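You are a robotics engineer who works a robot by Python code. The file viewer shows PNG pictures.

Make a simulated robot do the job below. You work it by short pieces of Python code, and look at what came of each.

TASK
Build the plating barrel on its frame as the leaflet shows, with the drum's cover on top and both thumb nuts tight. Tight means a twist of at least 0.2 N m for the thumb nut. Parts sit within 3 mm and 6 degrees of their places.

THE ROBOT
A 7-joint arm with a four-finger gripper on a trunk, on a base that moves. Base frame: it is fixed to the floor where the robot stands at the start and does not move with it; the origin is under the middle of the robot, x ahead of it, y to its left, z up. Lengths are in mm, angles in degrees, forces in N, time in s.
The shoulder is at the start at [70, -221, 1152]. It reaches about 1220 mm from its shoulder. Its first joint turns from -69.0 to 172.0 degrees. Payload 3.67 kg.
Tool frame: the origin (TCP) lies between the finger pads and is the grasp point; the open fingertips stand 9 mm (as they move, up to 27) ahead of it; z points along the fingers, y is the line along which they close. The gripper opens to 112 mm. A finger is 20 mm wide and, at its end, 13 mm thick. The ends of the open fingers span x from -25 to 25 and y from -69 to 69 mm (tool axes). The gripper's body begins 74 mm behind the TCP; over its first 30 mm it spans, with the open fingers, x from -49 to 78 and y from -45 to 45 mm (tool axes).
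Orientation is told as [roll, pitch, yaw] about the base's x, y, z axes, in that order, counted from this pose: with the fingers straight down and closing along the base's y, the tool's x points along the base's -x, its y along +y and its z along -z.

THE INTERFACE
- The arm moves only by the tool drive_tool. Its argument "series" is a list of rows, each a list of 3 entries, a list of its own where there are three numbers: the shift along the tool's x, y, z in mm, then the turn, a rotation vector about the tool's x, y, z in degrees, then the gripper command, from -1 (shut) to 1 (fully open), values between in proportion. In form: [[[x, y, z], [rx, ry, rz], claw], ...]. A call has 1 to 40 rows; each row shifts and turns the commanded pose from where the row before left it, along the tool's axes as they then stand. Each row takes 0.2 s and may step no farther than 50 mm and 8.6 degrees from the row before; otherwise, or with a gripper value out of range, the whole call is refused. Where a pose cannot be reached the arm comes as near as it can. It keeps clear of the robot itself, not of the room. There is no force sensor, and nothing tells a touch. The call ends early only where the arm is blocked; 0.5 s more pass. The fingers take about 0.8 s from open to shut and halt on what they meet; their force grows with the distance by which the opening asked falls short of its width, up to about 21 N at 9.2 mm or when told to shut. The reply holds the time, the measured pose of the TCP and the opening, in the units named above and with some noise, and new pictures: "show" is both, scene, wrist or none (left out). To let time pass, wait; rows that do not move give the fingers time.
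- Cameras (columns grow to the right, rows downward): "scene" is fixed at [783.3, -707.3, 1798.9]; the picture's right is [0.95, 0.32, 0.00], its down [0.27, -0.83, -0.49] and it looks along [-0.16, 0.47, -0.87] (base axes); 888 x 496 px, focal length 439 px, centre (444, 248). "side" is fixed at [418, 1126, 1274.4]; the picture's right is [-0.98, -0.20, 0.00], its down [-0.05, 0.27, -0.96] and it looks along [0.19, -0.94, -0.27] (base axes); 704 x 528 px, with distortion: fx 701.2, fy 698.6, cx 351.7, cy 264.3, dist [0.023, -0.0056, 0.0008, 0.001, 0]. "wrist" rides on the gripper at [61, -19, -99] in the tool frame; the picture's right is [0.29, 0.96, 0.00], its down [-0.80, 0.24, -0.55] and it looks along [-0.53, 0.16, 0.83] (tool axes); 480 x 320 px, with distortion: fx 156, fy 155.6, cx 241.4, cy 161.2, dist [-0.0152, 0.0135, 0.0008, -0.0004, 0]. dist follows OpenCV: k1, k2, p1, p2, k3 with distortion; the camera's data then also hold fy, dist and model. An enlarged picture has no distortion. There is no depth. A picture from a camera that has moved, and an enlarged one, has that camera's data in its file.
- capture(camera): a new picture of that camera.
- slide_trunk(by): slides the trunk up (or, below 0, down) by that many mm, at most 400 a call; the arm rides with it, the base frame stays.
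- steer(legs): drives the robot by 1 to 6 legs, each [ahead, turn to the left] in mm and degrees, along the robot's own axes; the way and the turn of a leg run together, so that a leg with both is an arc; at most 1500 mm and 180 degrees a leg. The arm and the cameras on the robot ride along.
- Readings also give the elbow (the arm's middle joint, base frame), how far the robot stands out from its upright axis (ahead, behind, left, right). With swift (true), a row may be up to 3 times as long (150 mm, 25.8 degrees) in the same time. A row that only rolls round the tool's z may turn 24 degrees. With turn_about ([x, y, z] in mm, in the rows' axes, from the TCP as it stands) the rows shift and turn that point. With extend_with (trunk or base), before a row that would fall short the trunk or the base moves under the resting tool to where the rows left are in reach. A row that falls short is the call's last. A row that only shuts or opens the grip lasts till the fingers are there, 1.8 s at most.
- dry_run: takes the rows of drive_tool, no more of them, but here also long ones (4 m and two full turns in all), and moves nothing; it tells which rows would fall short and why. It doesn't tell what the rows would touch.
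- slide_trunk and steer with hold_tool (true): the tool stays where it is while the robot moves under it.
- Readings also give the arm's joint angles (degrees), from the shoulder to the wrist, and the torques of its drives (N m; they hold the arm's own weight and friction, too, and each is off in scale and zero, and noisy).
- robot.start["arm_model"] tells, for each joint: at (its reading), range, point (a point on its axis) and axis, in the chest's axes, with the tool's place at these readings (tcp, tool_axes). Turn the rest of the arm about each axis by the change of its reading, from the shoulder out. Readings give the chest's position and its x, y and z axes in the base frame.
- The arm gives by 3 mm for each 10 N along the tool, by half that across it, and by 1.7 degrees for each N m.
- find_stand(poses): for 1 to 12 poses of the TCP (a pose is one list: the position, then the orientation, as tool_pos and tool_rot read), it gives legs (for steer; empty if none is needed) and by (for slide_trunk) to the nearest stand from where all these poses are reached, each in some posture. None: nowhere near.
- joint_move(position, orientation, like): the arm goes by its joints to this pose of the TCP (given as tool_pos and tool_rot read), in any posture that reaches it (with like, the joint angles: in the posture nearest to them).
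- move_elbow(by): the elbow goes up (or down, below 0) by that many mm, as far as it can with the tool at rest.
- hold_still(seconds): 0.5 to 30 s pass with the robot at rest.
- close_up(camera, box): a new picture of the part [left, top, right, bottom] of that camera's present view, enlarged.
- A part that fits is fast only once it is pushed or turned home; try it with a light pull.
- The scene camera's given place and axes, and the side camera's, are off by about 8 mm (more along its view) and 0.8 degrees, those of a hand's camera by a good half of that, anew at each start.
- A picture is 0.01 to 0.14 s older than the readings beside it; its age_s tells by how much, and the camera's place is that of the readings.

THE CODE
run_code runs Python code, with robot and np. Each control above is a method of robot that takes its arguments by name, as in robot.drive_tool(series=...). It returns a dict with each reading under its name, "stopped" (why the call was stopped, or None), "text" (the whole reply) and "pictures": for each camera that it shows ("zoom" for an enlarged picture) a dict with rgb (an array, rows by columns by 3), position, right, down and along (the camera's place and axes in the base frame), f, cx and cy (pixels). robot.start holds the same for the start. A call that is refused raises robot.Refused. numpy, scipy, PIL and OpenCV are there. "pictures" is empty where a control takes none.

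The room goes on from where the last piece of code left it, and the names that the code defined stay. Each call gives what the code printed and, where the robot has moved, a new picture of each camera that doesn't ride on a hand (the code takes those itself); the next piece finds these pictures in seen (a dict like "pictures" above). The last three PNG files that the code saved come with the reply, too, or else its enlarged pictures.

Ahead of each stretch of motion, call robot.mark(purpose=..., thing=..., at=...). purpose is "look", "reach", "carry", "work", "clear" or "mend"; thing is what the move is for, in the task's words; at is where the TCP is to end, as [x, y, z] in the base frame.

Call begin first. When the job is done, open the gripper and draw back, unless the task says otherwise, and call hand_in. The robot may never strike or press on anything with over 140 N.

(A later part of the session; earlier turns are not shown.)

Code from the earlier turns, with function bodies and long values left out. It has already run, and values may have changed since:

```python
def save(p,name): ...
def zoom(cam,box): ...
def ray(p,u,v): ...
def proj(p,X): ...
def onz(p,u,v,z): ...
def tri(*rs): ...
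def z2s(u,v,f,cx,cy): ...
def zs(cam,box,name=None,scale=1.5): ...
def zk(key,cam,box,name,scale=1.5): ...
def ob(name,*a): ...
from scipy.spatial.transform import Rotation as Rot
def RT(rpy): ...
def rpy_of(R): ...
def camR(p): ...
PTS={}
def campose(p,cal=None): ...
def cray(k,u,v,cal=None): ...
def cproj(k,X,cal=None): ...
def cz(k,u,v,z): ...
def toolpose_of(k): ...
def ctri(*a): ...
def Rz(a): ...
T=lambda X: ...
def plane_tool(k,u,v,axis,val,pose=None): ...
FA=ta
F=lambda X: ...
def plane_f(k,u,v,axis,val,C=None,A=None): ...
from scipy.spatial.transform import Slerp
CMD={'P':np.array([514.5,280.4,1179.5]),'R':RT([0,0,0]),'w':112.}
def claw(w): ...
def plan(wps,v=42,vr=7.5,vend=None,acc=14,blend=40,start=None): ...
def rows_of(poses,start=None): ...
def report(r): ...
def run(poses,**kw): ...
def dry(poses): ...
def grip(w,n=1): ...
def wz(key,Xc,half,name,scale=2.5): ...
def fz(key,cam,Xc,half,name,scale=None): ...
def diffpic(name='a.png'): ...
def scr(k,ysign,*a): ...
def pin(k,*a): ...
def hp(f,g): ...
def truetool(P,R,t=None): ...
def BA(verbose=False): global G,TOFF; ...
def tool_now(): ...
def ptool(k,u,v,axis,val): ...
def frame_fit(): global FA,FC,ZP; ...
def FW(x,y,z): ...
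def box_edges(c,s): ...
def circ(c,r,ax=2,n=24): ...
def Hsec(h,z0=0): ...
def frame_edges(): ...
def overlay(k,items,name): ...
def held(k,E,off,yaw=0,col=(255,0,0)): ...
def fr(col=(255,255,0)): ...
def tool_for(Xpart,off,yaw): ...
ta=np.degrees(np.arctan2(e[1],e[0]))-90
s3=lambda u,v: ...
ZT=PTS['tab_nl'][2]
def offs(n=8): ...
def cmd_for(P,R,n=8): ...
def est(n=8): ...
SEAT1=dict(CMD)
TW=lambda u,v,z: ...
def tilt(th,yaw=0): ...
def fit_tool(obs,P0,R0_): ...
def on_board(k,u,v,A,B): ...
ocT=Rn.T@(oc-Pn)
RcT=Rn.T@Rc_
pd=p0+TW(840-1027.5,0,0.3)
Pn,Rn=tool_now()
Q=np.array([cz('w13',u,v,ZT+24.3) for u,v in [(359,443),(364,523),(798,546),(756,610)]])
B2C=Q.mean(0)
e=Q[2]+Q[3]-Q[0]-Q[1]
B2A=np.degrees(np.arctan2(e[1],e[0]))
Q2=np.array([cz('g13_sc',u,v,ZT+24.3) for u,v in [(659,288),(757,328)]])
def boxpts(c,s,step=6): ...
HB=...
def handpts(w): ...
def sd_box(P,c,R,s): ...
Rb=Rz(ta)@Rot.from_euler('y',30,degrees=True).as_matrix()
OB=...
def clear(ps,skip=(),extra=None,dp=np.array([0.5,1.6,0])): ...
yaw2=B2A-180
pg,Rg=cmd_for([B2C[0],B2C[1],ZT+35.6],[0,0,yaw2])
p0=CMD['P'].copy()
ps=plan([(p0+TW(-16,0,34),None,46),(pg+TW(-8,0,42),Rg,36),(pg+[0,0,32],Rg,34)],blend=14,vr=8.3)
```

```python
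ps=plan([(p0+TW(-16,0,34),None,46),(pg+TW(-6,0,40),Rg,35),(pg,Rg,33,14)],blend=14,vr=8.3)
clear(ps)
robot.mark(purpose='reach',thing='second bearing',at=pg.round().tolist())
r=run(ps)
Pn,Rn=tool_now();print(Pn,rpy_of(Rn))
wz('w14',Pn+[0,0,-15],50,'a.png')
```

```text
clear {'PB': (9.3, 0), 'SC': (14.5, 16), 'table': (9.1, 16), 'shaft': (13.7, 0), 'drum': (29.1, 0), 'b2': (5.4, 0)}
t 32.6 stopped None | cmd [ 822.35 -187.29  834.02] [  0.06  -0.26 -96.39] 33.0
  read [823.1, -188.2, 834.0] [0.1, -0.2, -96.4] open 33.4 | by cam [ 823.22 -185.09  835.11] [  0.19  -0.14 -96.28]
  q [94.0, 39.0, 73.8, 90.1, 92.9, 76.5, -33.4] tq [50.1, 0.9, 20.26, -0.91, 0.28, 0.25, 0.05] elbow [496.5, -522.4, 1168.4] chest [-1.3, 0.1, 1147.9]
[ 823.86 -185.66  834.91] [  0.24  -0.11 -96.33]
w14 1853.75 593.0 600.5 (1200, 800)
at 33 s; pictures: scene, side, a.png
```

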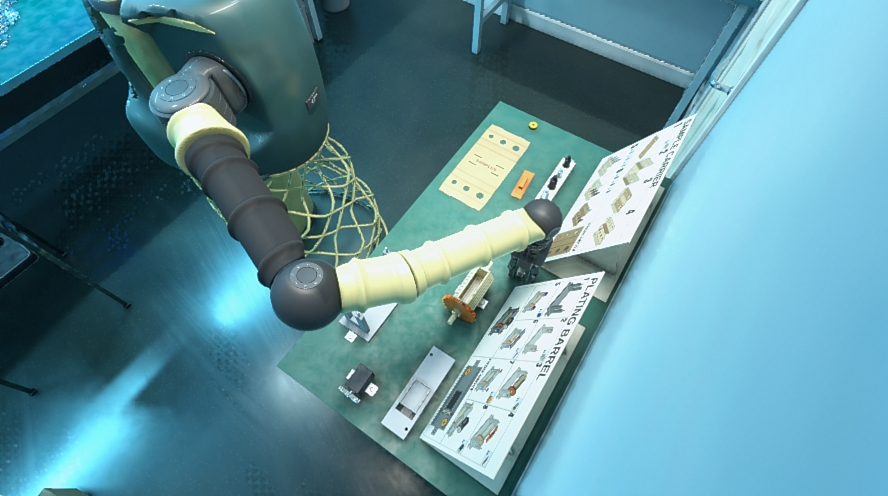

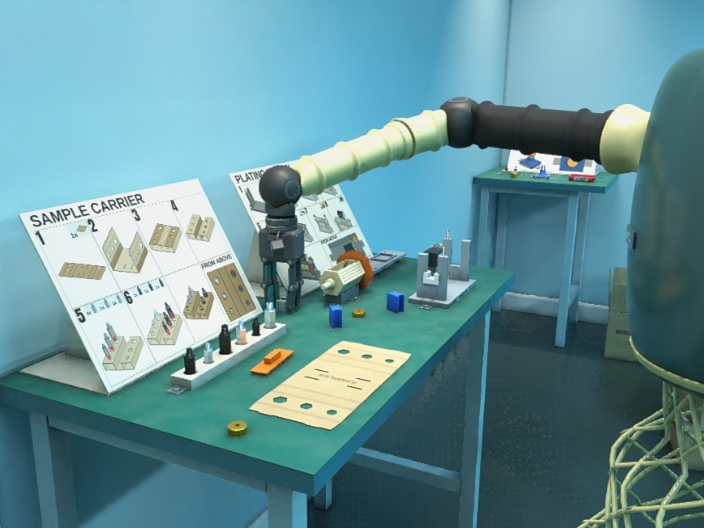

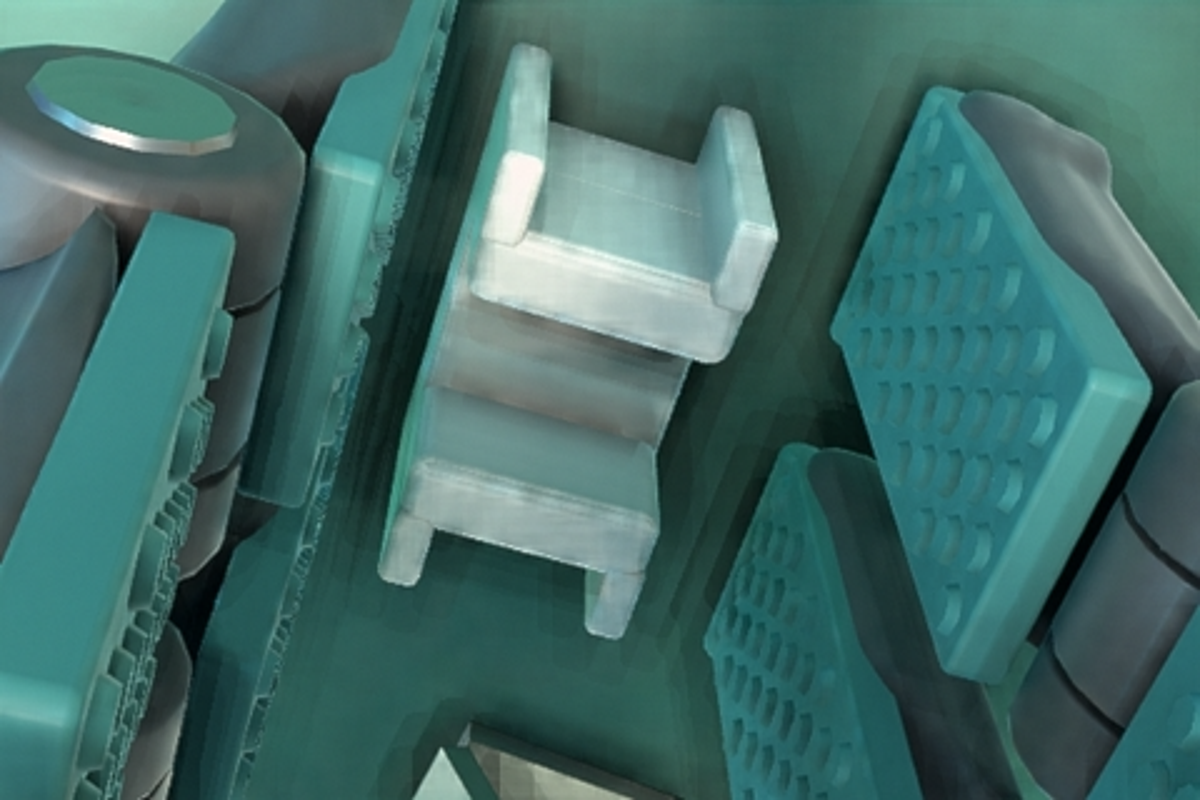

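```python
r=run(grip(10))
Pn,Rn=tool_now()
wz('w15',Pn+[0,0,-15],50,'a.png')
overlay('w15',[held('w15',Hsec(24.3),[1.1,-0.3,35.6])],'b.png')
```

```text
t 33.3 stopped None | cmd [ 822.35 -187.29  834.02] [  0.06  -0.26 -96.39] 10
  read [823.1, -187.9, 833.7] [0.1, -0.2, -96.4] open 19.1 | by cam [ 823.28 -184.81  834.86] [  0.16  -0.1  -96.28]
  q [94.0, 39.0, 73.8, 90.1, 93.0, 76.5, -33.4] tq [48.9, 1.25, 20.21, -1.19, 0.19, 0.28, 0.02] elbow [496.5, -522.4, 1168.4] chest [-1.2, 0.1, 1147.9]
w15 1853.75 593.0 600.5 (1200, 800)
at 33 s; pictures: scene, side, a.png, b.png
```

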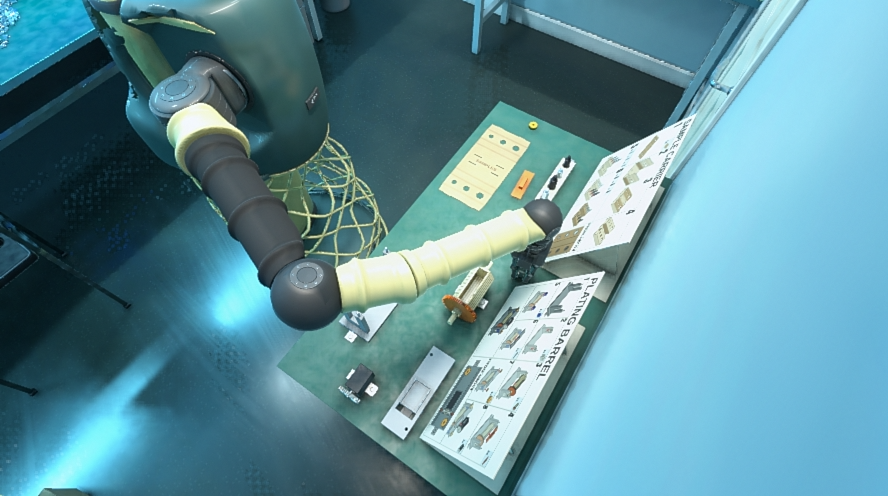

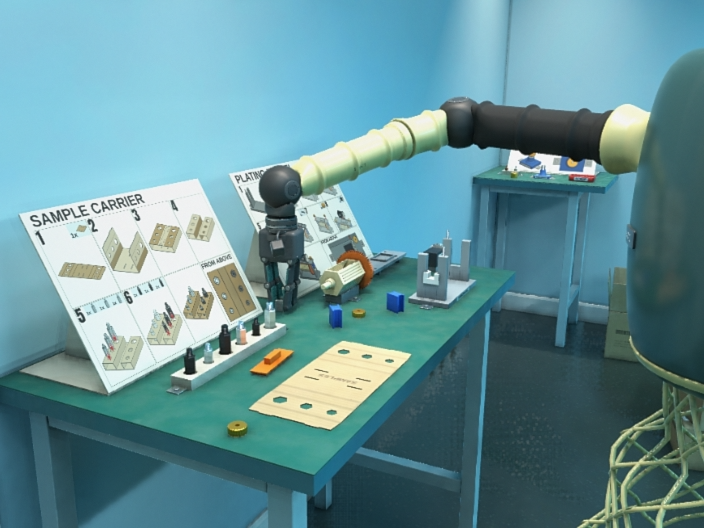

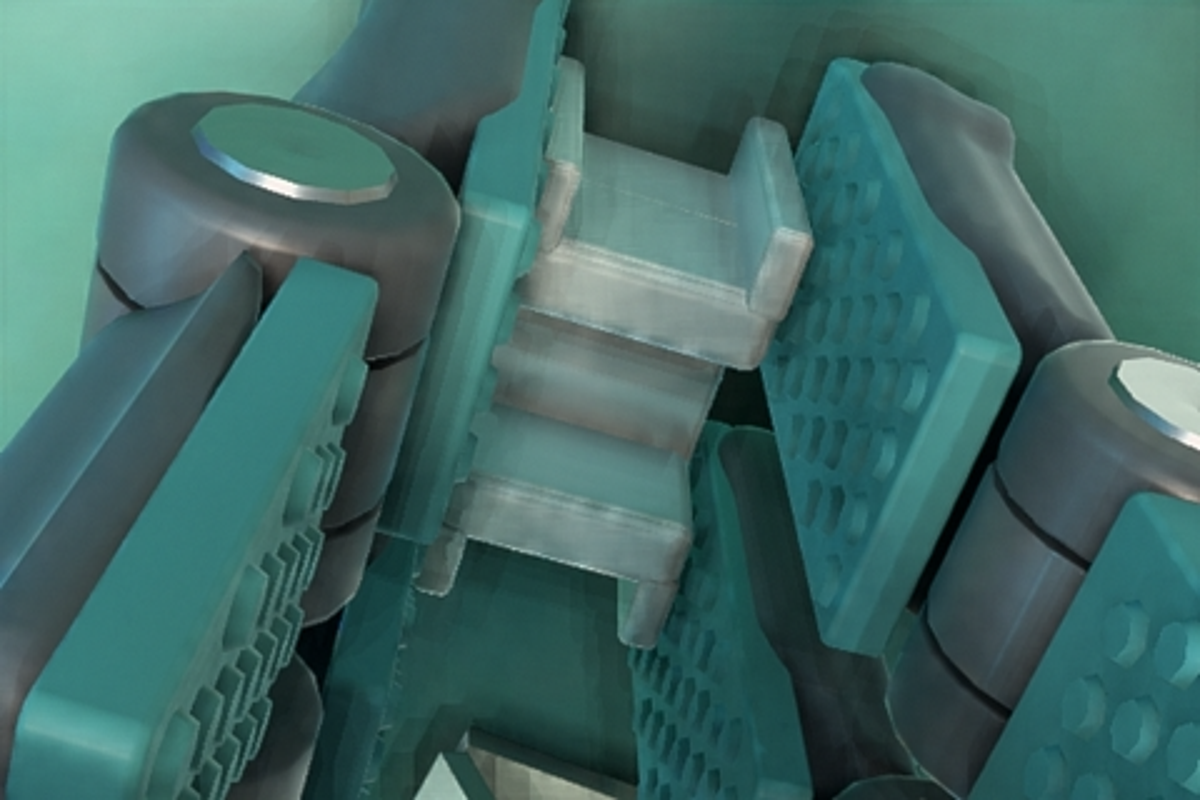

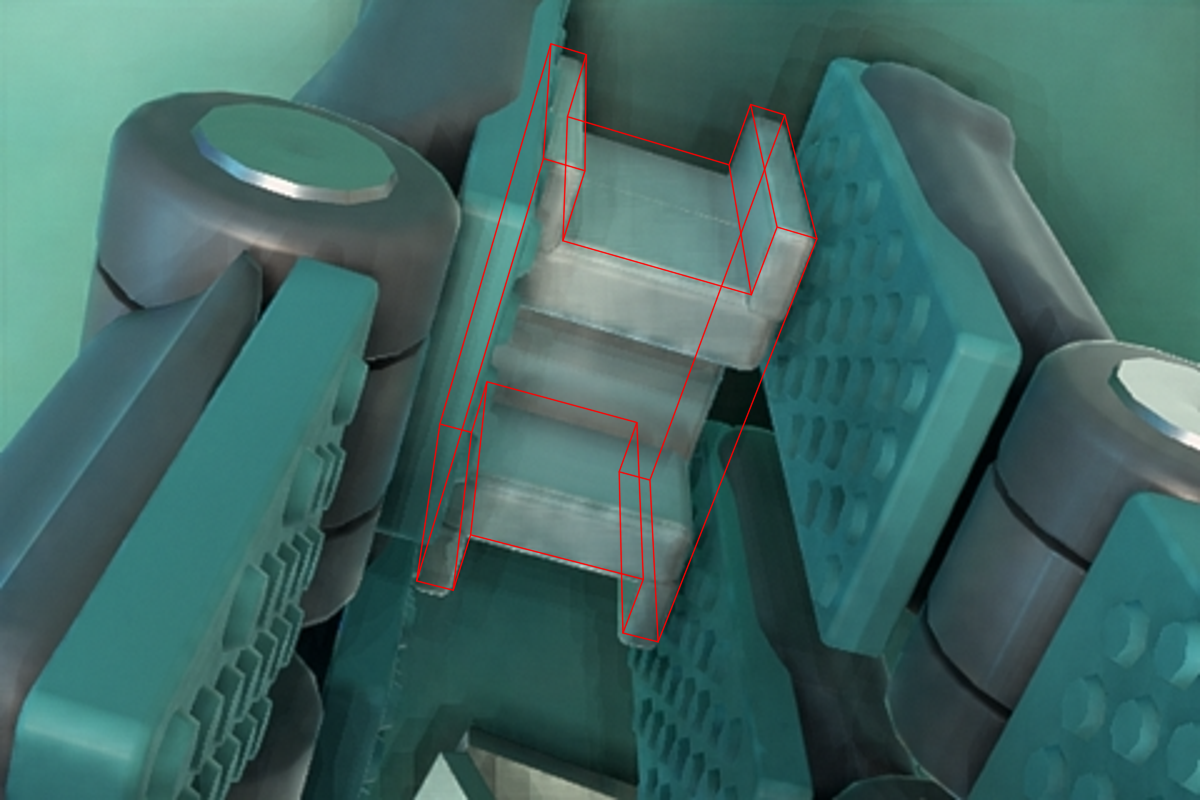

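```python
OFF=np.array([0.3,-0.2,35.4]);OB.pop('b2')
ph=SEAT1['P']+Rz(FA)@[-0.5,-160,0];ph[2]=ZP+3.5+35.4;Rh=SEAT1['R'];p0=CMD['P'].copy()
ps=plan([(p0+TW(-12,0,115),None,None),(ph+[0,0,48],Rh,None),(ph,Rh,None,12)],blend=35)
clear(ps,extra=(boxpts((0,0,23.3),(33,18,24)),19));dry(ps)
robot.mark(purpose='carry',thing='second bearing',at=[round(ph[0]),round(ph[1]),881])
r=run(ps)
Pn,Rn=tool_now();print('part',F(Pn+Rn@OFF),rpy_of(Rn))
wz('w16',FW(-14,-80,ZP+5),35,'a.png')
fz('g16_sd','side',FW(0,-80,ZP+10),42,'b.png')
overlay('w16',[fr(),held('w16',Hsec(24.3),OFF)],'c.png')
```

```text
clear {'PB': (20.8, 0), 'SC': (19.5, 0), 'table': (13.2, 0), 'postsR': (-3.6, 19)}
20 rows; every row is in reach
t 37.7 stopped None | cmd [ 486.06 -450.04  946.37] [ -0.38  -0.16 -14.73] 10.0
  read [484.1, -450.9, 946.4] [-0.4, -0.2, -14.8] open 19.1 | by cam [ 485.22 -449.67  946.21] [ -0.21  -0.35 -14.85]
  q [108.0, 90.5, 74.4, 132.4, 91.0, 92.0, -123.3] tq [16.94, -8.77, 17.79, 0.03, 0.27, 0.26, 0.07] elbow [102.8, -743.3, 1150.0] chest [-0.3, -1.3, 1150.7]
part [ -0.46 -80.39 910.6 ] [ -0.16  -0.32 -14.9 ]
w16 2665.5 521.75 1074.5 (1200, 800)
g16_sd 11645.2 -1042.1 1021.7 (1408, 1050)
at 38 s; pictures: scene, side, a.png, b.png, c.png
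```

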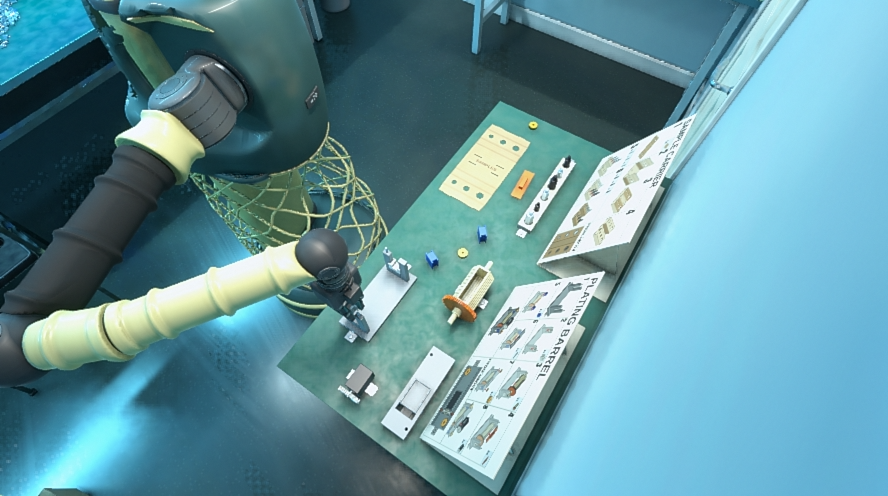

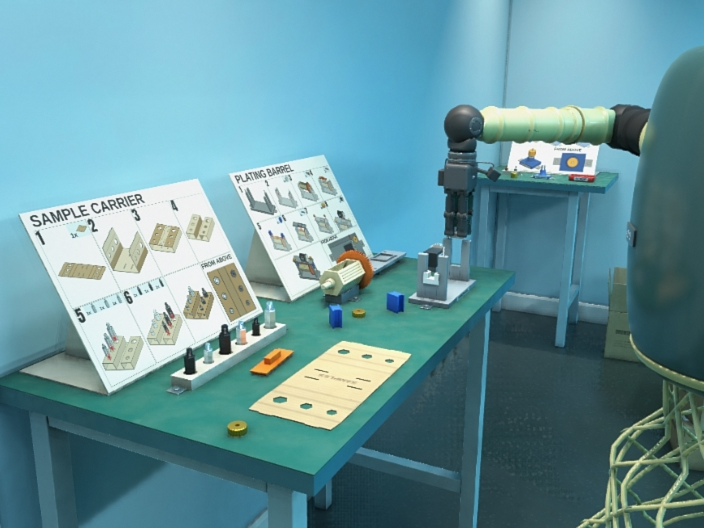

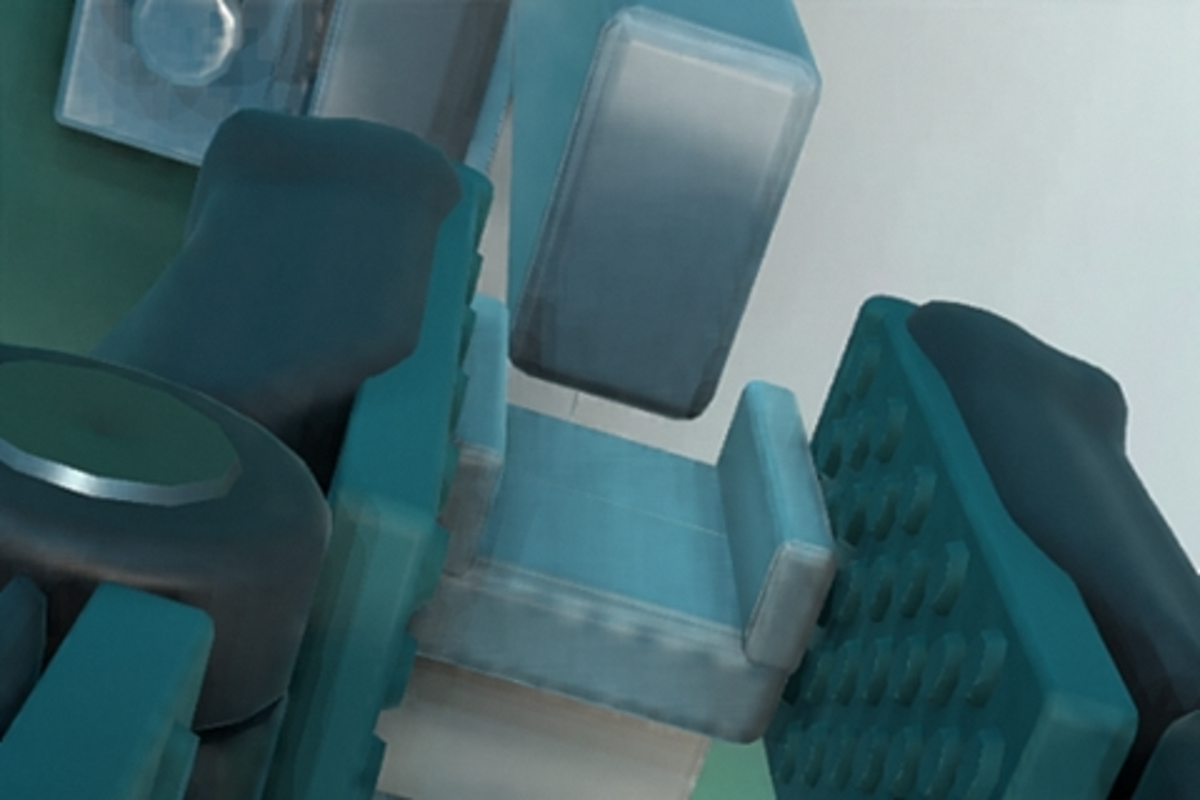

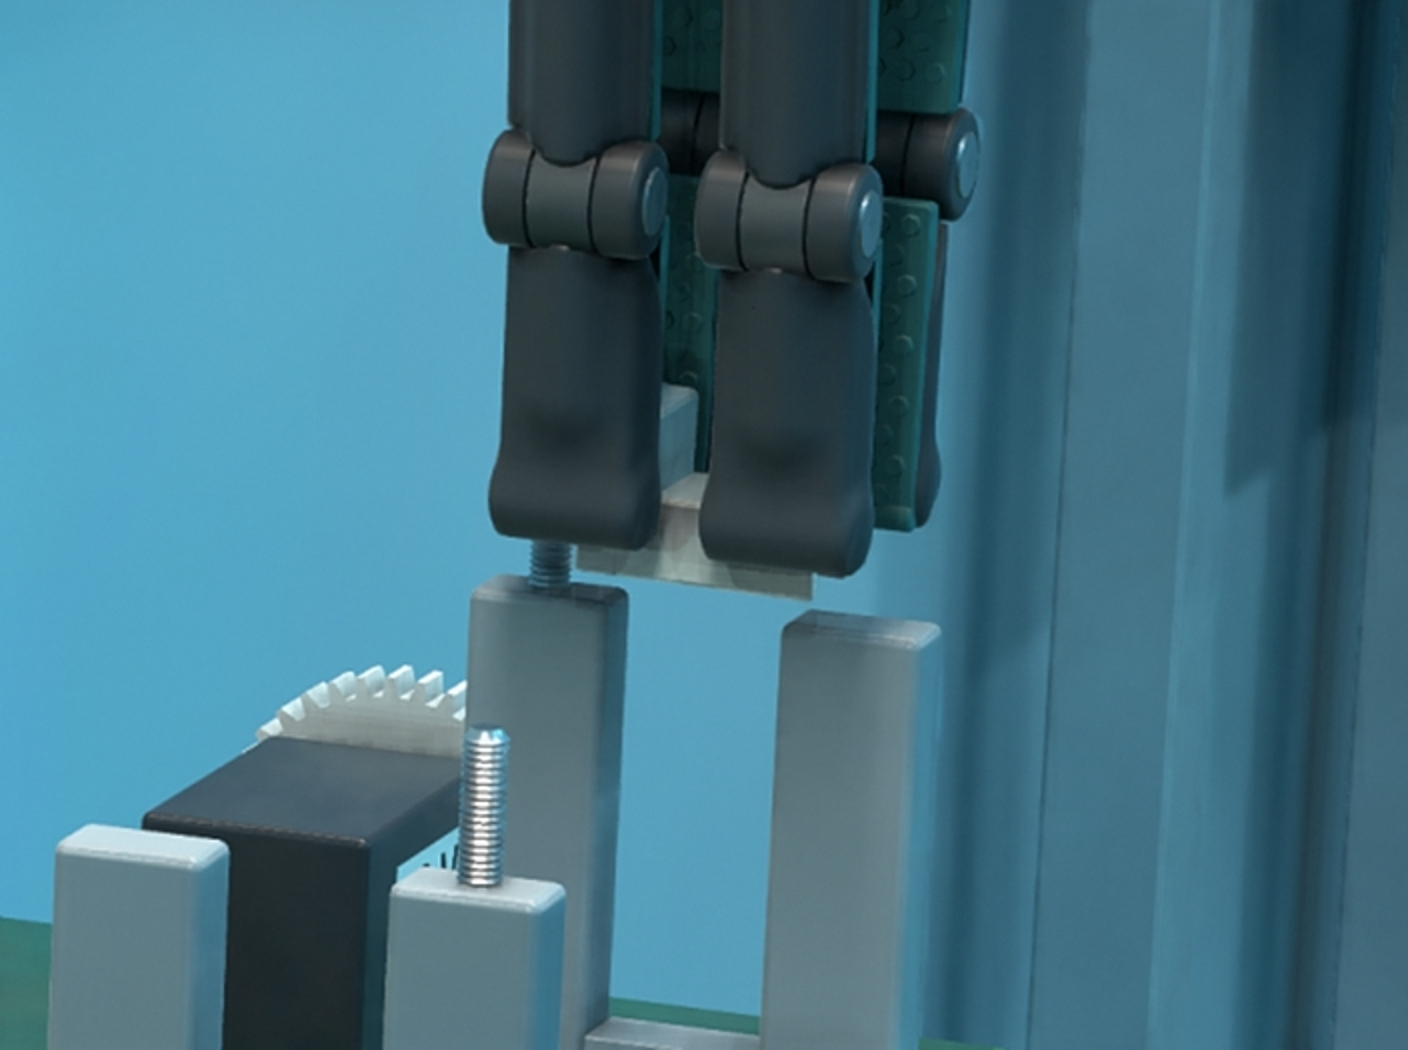

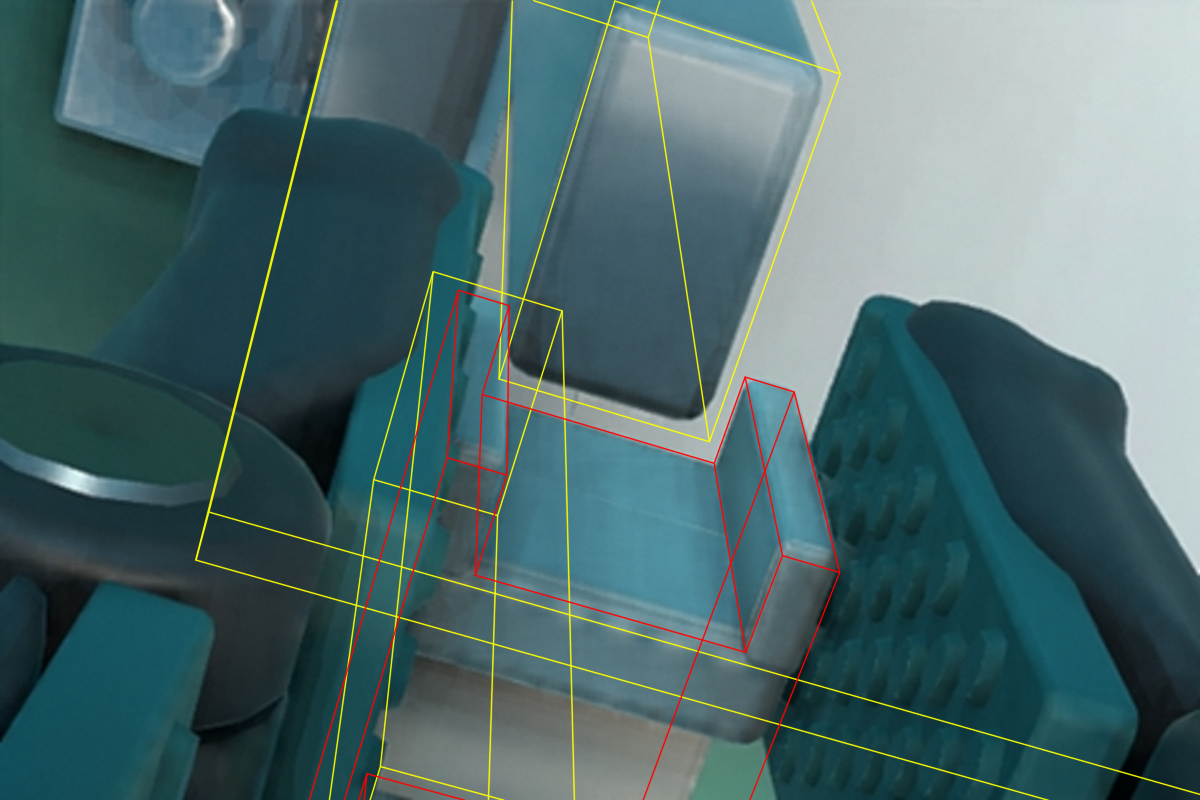

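```python
print([plane_f('g16_sd',u,v,1,-80+9.25) for u,v in [(577,573),(813,600)]],[plane_f('g5_sd',u,v,1,80.5+9.25) for u,v in [(562,587),(803,613)]])
p=CMD['P']+Rz(FA)@[0.4,-0.1,0]
r=run(plan([(p+[0,0,-1.5],None,None,4),(p+[0,0,-12],None,None,6)],blend=1))
wz('w17',FW(-14,-80,ZP+5),35,'a.png')
fz('g17_sd','side',FW(0,-80,ZP+10),42,'b.png')
```

```text
[array([ 15.48, -70.75, 912.28]), array([-18.25, -70.75, 912.34])] [array([ 17.09,  89.75, 910.38]), array([-16.9 ,  89.75, 911.04])]
t 38.6 stopped None | cmd [ 486.42 -450.24  934.37] [ -0.38  -0.16 -14.73] 10.0
  read [484.7, -451.6, 934.7] [-0.4, -0.2, -14.8] open 19.1 | by cam [ 485.97 -449.25  933.54] [ -0.34  -0.23 -14.85]
  q [107.3, 90.4, 73.5, 132.3, 89.9, 90.8, -123.3] tq [17.22, -8.19, 17.76, 0.06, 0.28, 0.24, 0.02] elbow [103.2, -742.0, 1150.3] chest [-0.3, -1.3, 1150.7]
w17 2636.5 522.5 990.5 (1200, 800)
g17_sd 11645.2 -1042.1 1021.7 (1408, 1050)
at 39 s; pictures: scene, side, a.png, b.png
```

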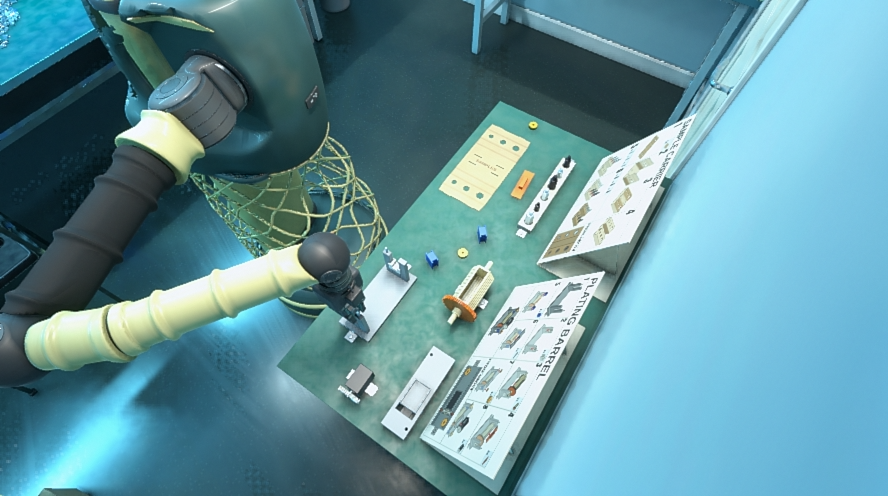

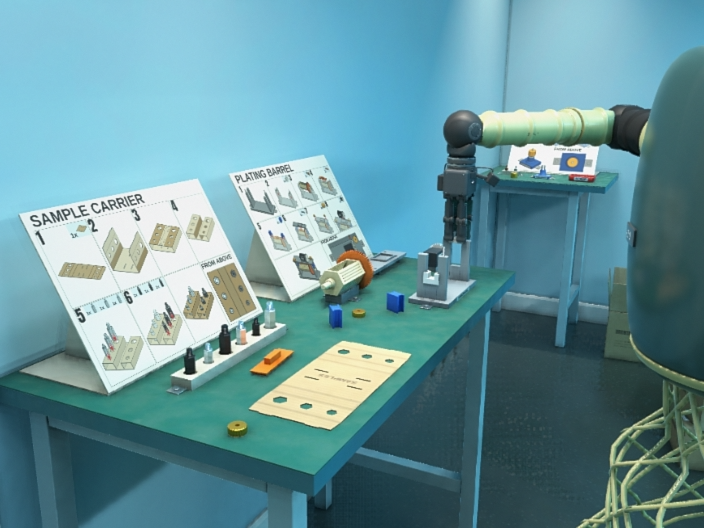

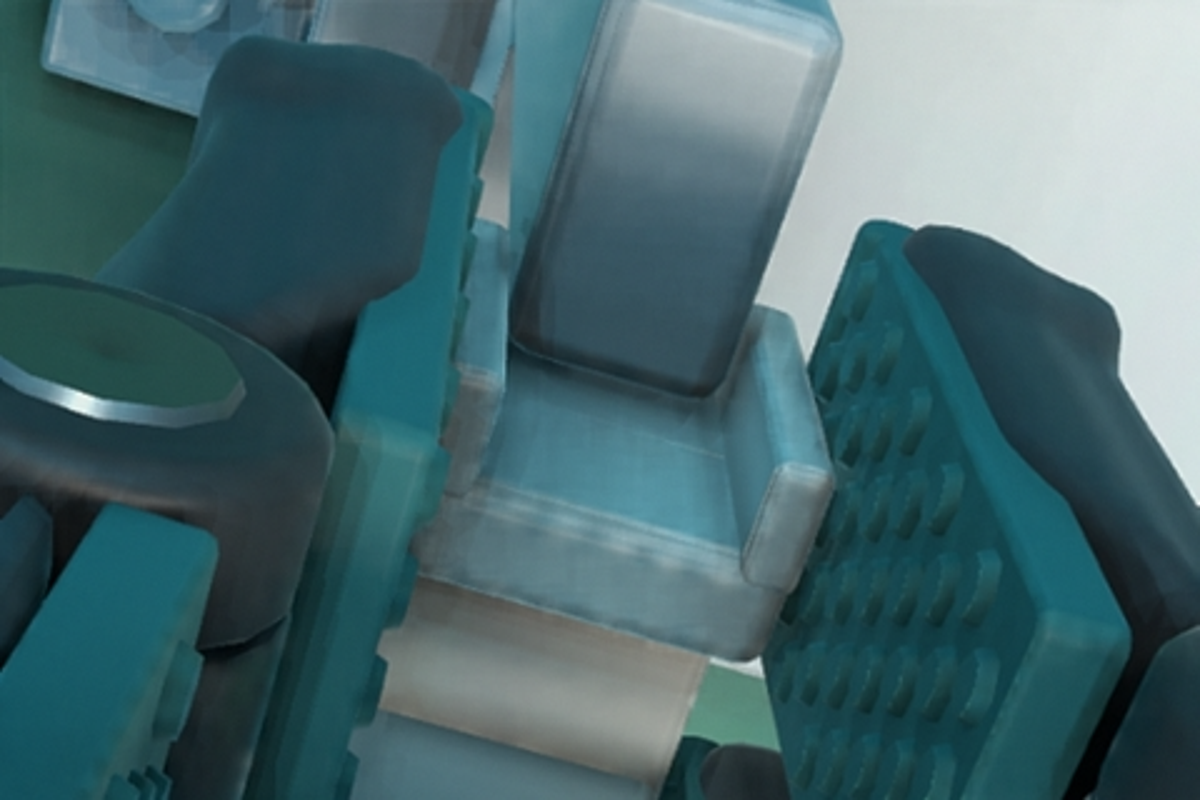

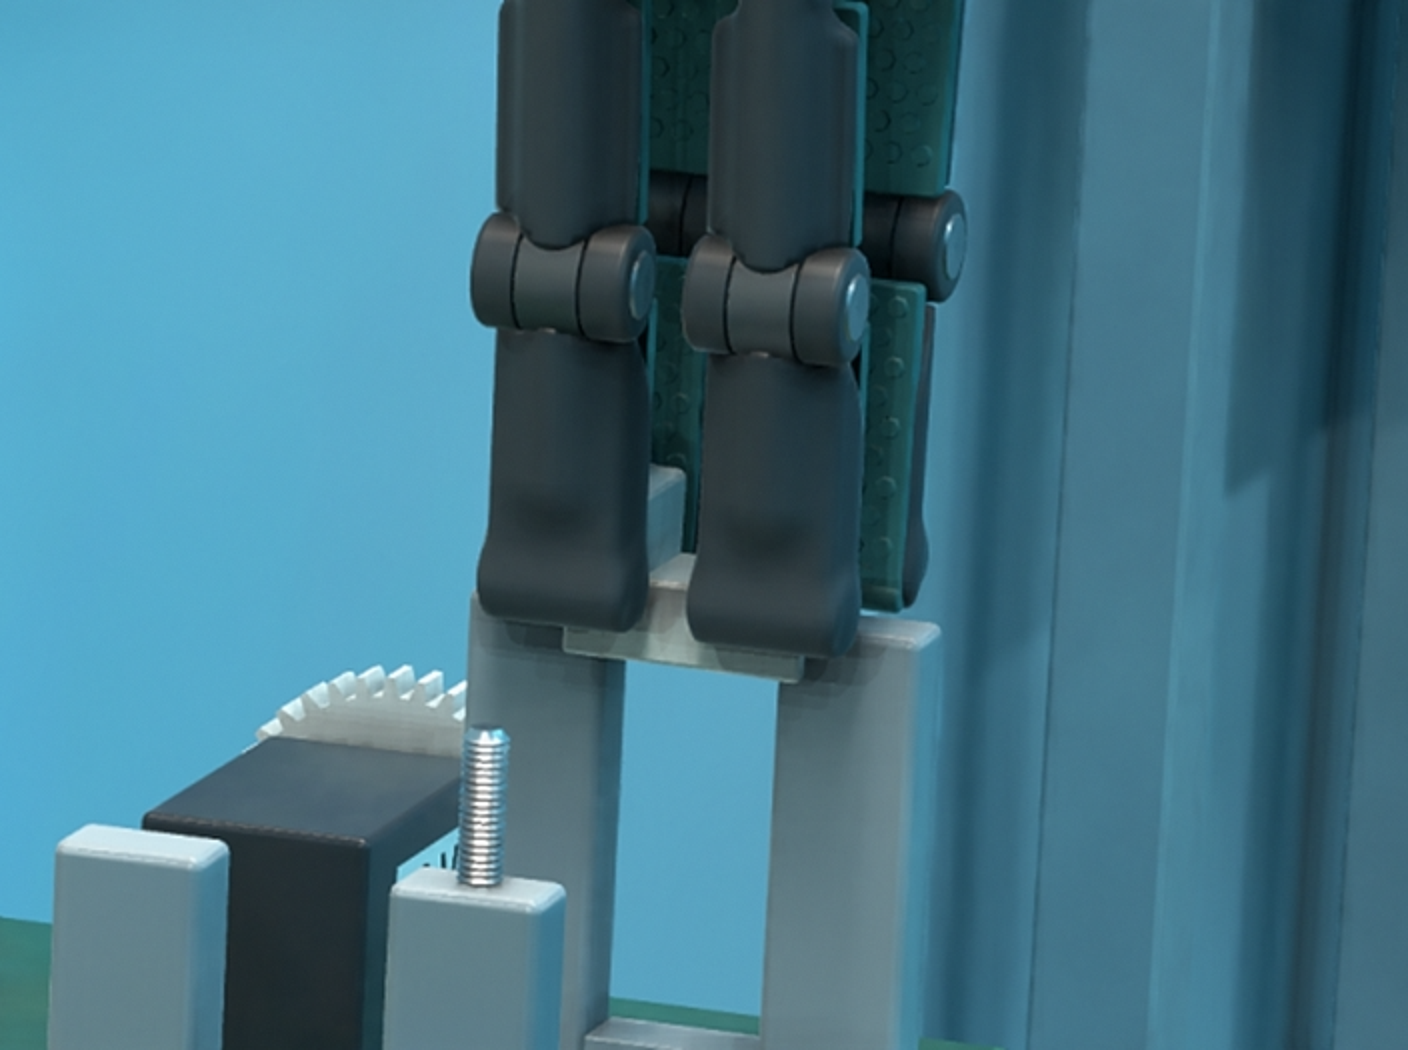

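```python
zb=plane_f('g17_sd',682,668,1,-70.75);print(zb)
p=CMD['P'].copy();p[2]=880.7
r=run(plan([(p,None,None,16)],vend=4))
SEAT2=dict(CMD)
fz('g18_sd','side',FW(0,-80,ZP-40),45,'a.png')
DC=(PTS['dr_nl']+PTS['dr_fl'])/2
fz('d2_sc','scene',TW(770,-100,860),55,'b.png')
fz('g18_sc','scene',FW(0,0,ZP-40),70,'c.png')
```

```text
[ -0.22 -70.75 900.66]
t 39.8 stopped None | cmd [ 486.42 -450.24  880.7 ] [ -0.38  -0.16 -14.73] 10.0
  read [485.4, -450.1, 879.4] [-0.5, -0.1, -14.8] open 19.1 | by cam [ 486.01 -448.56  881.16] [ -0.32  -0.25 -14.89]
  q [104.1, 89.9, 69.1, 131.9, 85.0, 85.2, -122.9] tq [17.14, -8.32, 17.73, 1.8, 0.26, -0.43, 0.0] elbow [105.7, -743.5, 1144.1] chest [-0.5, -1.4, 1150.7]
g18_sd 10944.4 -906.1 663.3 (1408, 1050)
d2_sc 5313.15 339.25 -118.10000000000001 (1332, 744)
g18_sc 4174.5 1313.1999999999998 -17.9 (1332, 744)
at 40 s; pictures: scene, side, a.png, b.png, c.png
```

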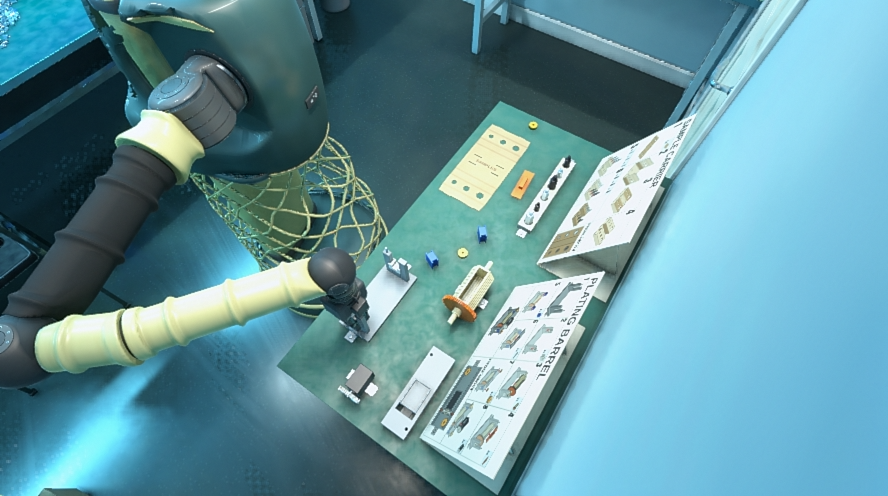

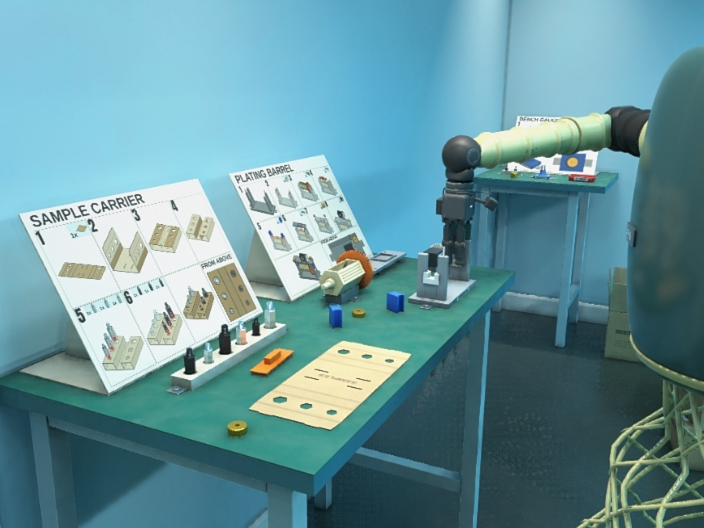

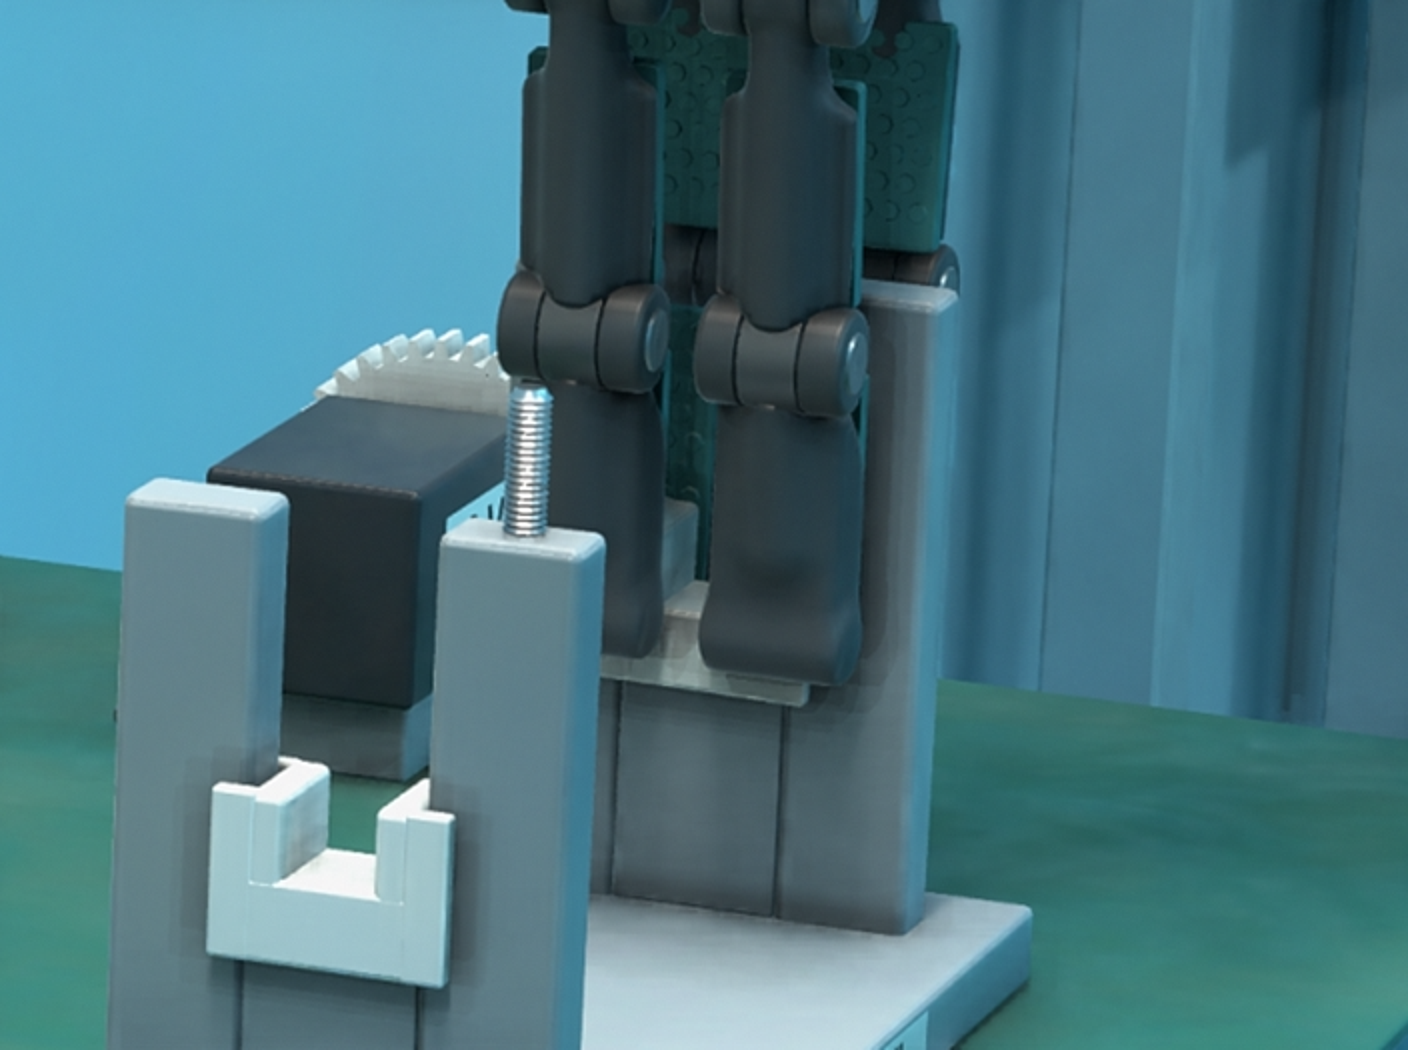

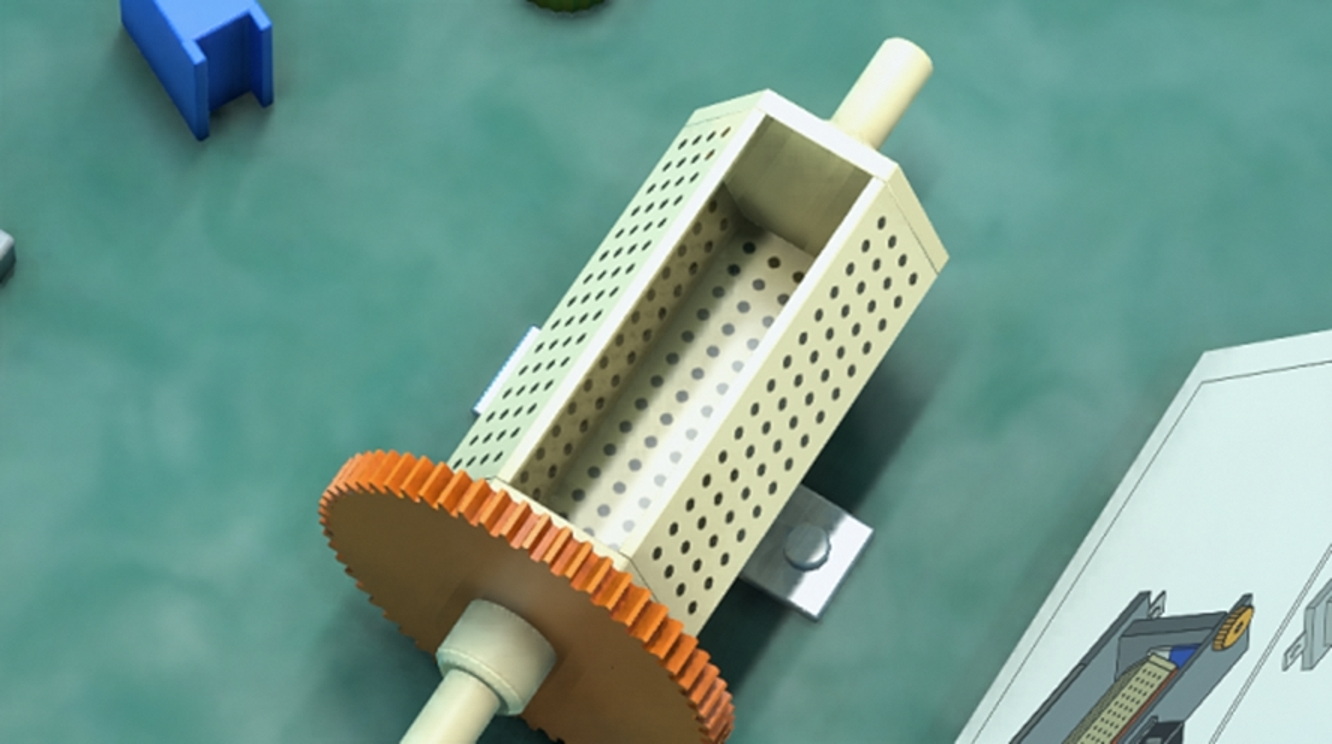

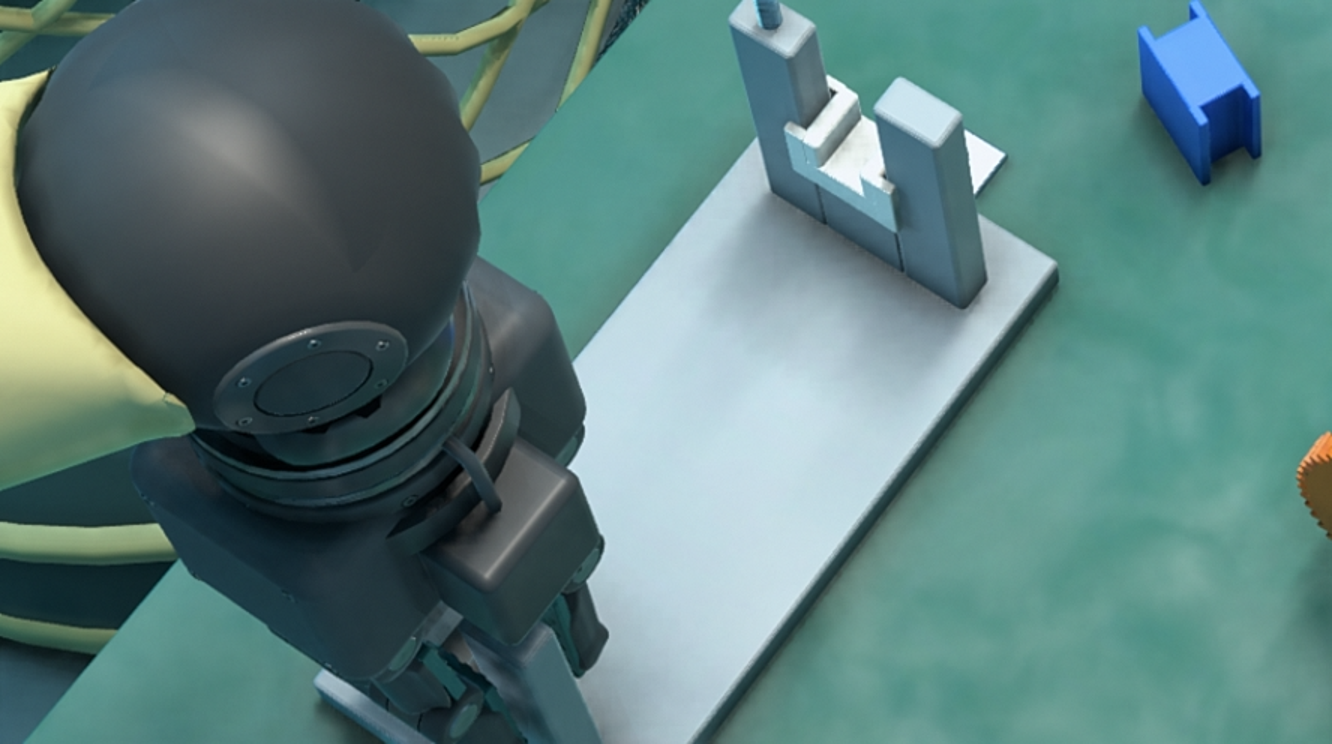

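```python
zt=873.0
for u,v in [(767,89),(897,165),(765,114),(872,176),(510,482),(620,549),(497,478),(634,556)]: print(T(cz('d2_sc',u,v,zt)))
print('vertices',T(cz('d2_sc',696,110,847.3)),T(cz('d2_sc',949,258,847.3)))
print('side', [T(ctri(('d2_sc',a,b),('d_sd',c,d))[0]) for a,b,c,d in [(696,110,479,696),(949,258,127,648)]])
for n,u,v in [('hexR_n',692,357),('hexR_f',524,335)]: print(n,T(cz('d_sd',u,v,zt)))
def hexv(y,r=30.): return [np.array([r*np.cos(a),y,r*np.sin(a)]) for a in np.radians(np.arange(0,360,60))]
def drum_edges(d):
    E=[]
    A,B=hexv(d['hl']),hexv(d['hr'])
    for i in range(6): E+=[(A[i],A[(i+1)%6]),(B[i],B[(i+1)%6]),(A[i],B[i])]
    for y,r in [(d['sl'],d['rs']),(d['cl'],d['rs']),(d['cl'],d['rc']),(d['hl'],d['rc']),(d['g0'],d['rg']),(d['g1'],d['rg']),(d['g1'],d['rc']),(d['cr'],d['rc']),(d['cr'],d['rs']),(d['sr'],d['rs'])]: E+=circ((0,y,0),r,1,36)
    E+=[e for e in box_edges((0,(d['hl']+d['hr'])/2,26),(d['ow'],d['ol'],0))]
    return E
DM=dict(sl=95,cl=69.5,hl=60.5,hr=-46,g0=-46,g1=-54,cr=-69.5,sr=-95,rs=6,rc=10.5,rg=49,ow=24.5,ol=98)
DCt=np.array([770.3,-101.8,847.2])
overlay('d_sc',[(drum_edges(DM),TW(*DCt),Rz(ta),(255,0,0))],'a.png')
overlay('d_sd',[(drum_edges(DM),TW(*DCt),Rz(ta),(255,0,0))],'b.png')
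```

```text
[755.18 -41.44 873.  ]
[785.33 -41.6  873.  ]
[757.74 -46.41 873.  ]
[782.44 -46.41 873.  ]
[ 757.98 -140.6   873.  ]
[ 782.81 -140.58  873.  ]
[ 755.46 -141.28  873.  ]
[ 785.78 -140.31  873.  ]
vertices [740.38 -41.46 847.3 ] [800.23 -41.63 847.3 ]
side [array([740.34, -41.79, 847.84]), array([800.02, -41.49, 846.83])]
hexR_n [ 756.31 -147.98  873.  ]
hexR_f [ 785.75 -147.26  873.  ]
at 40 s; pictures: a.png, b.png
```

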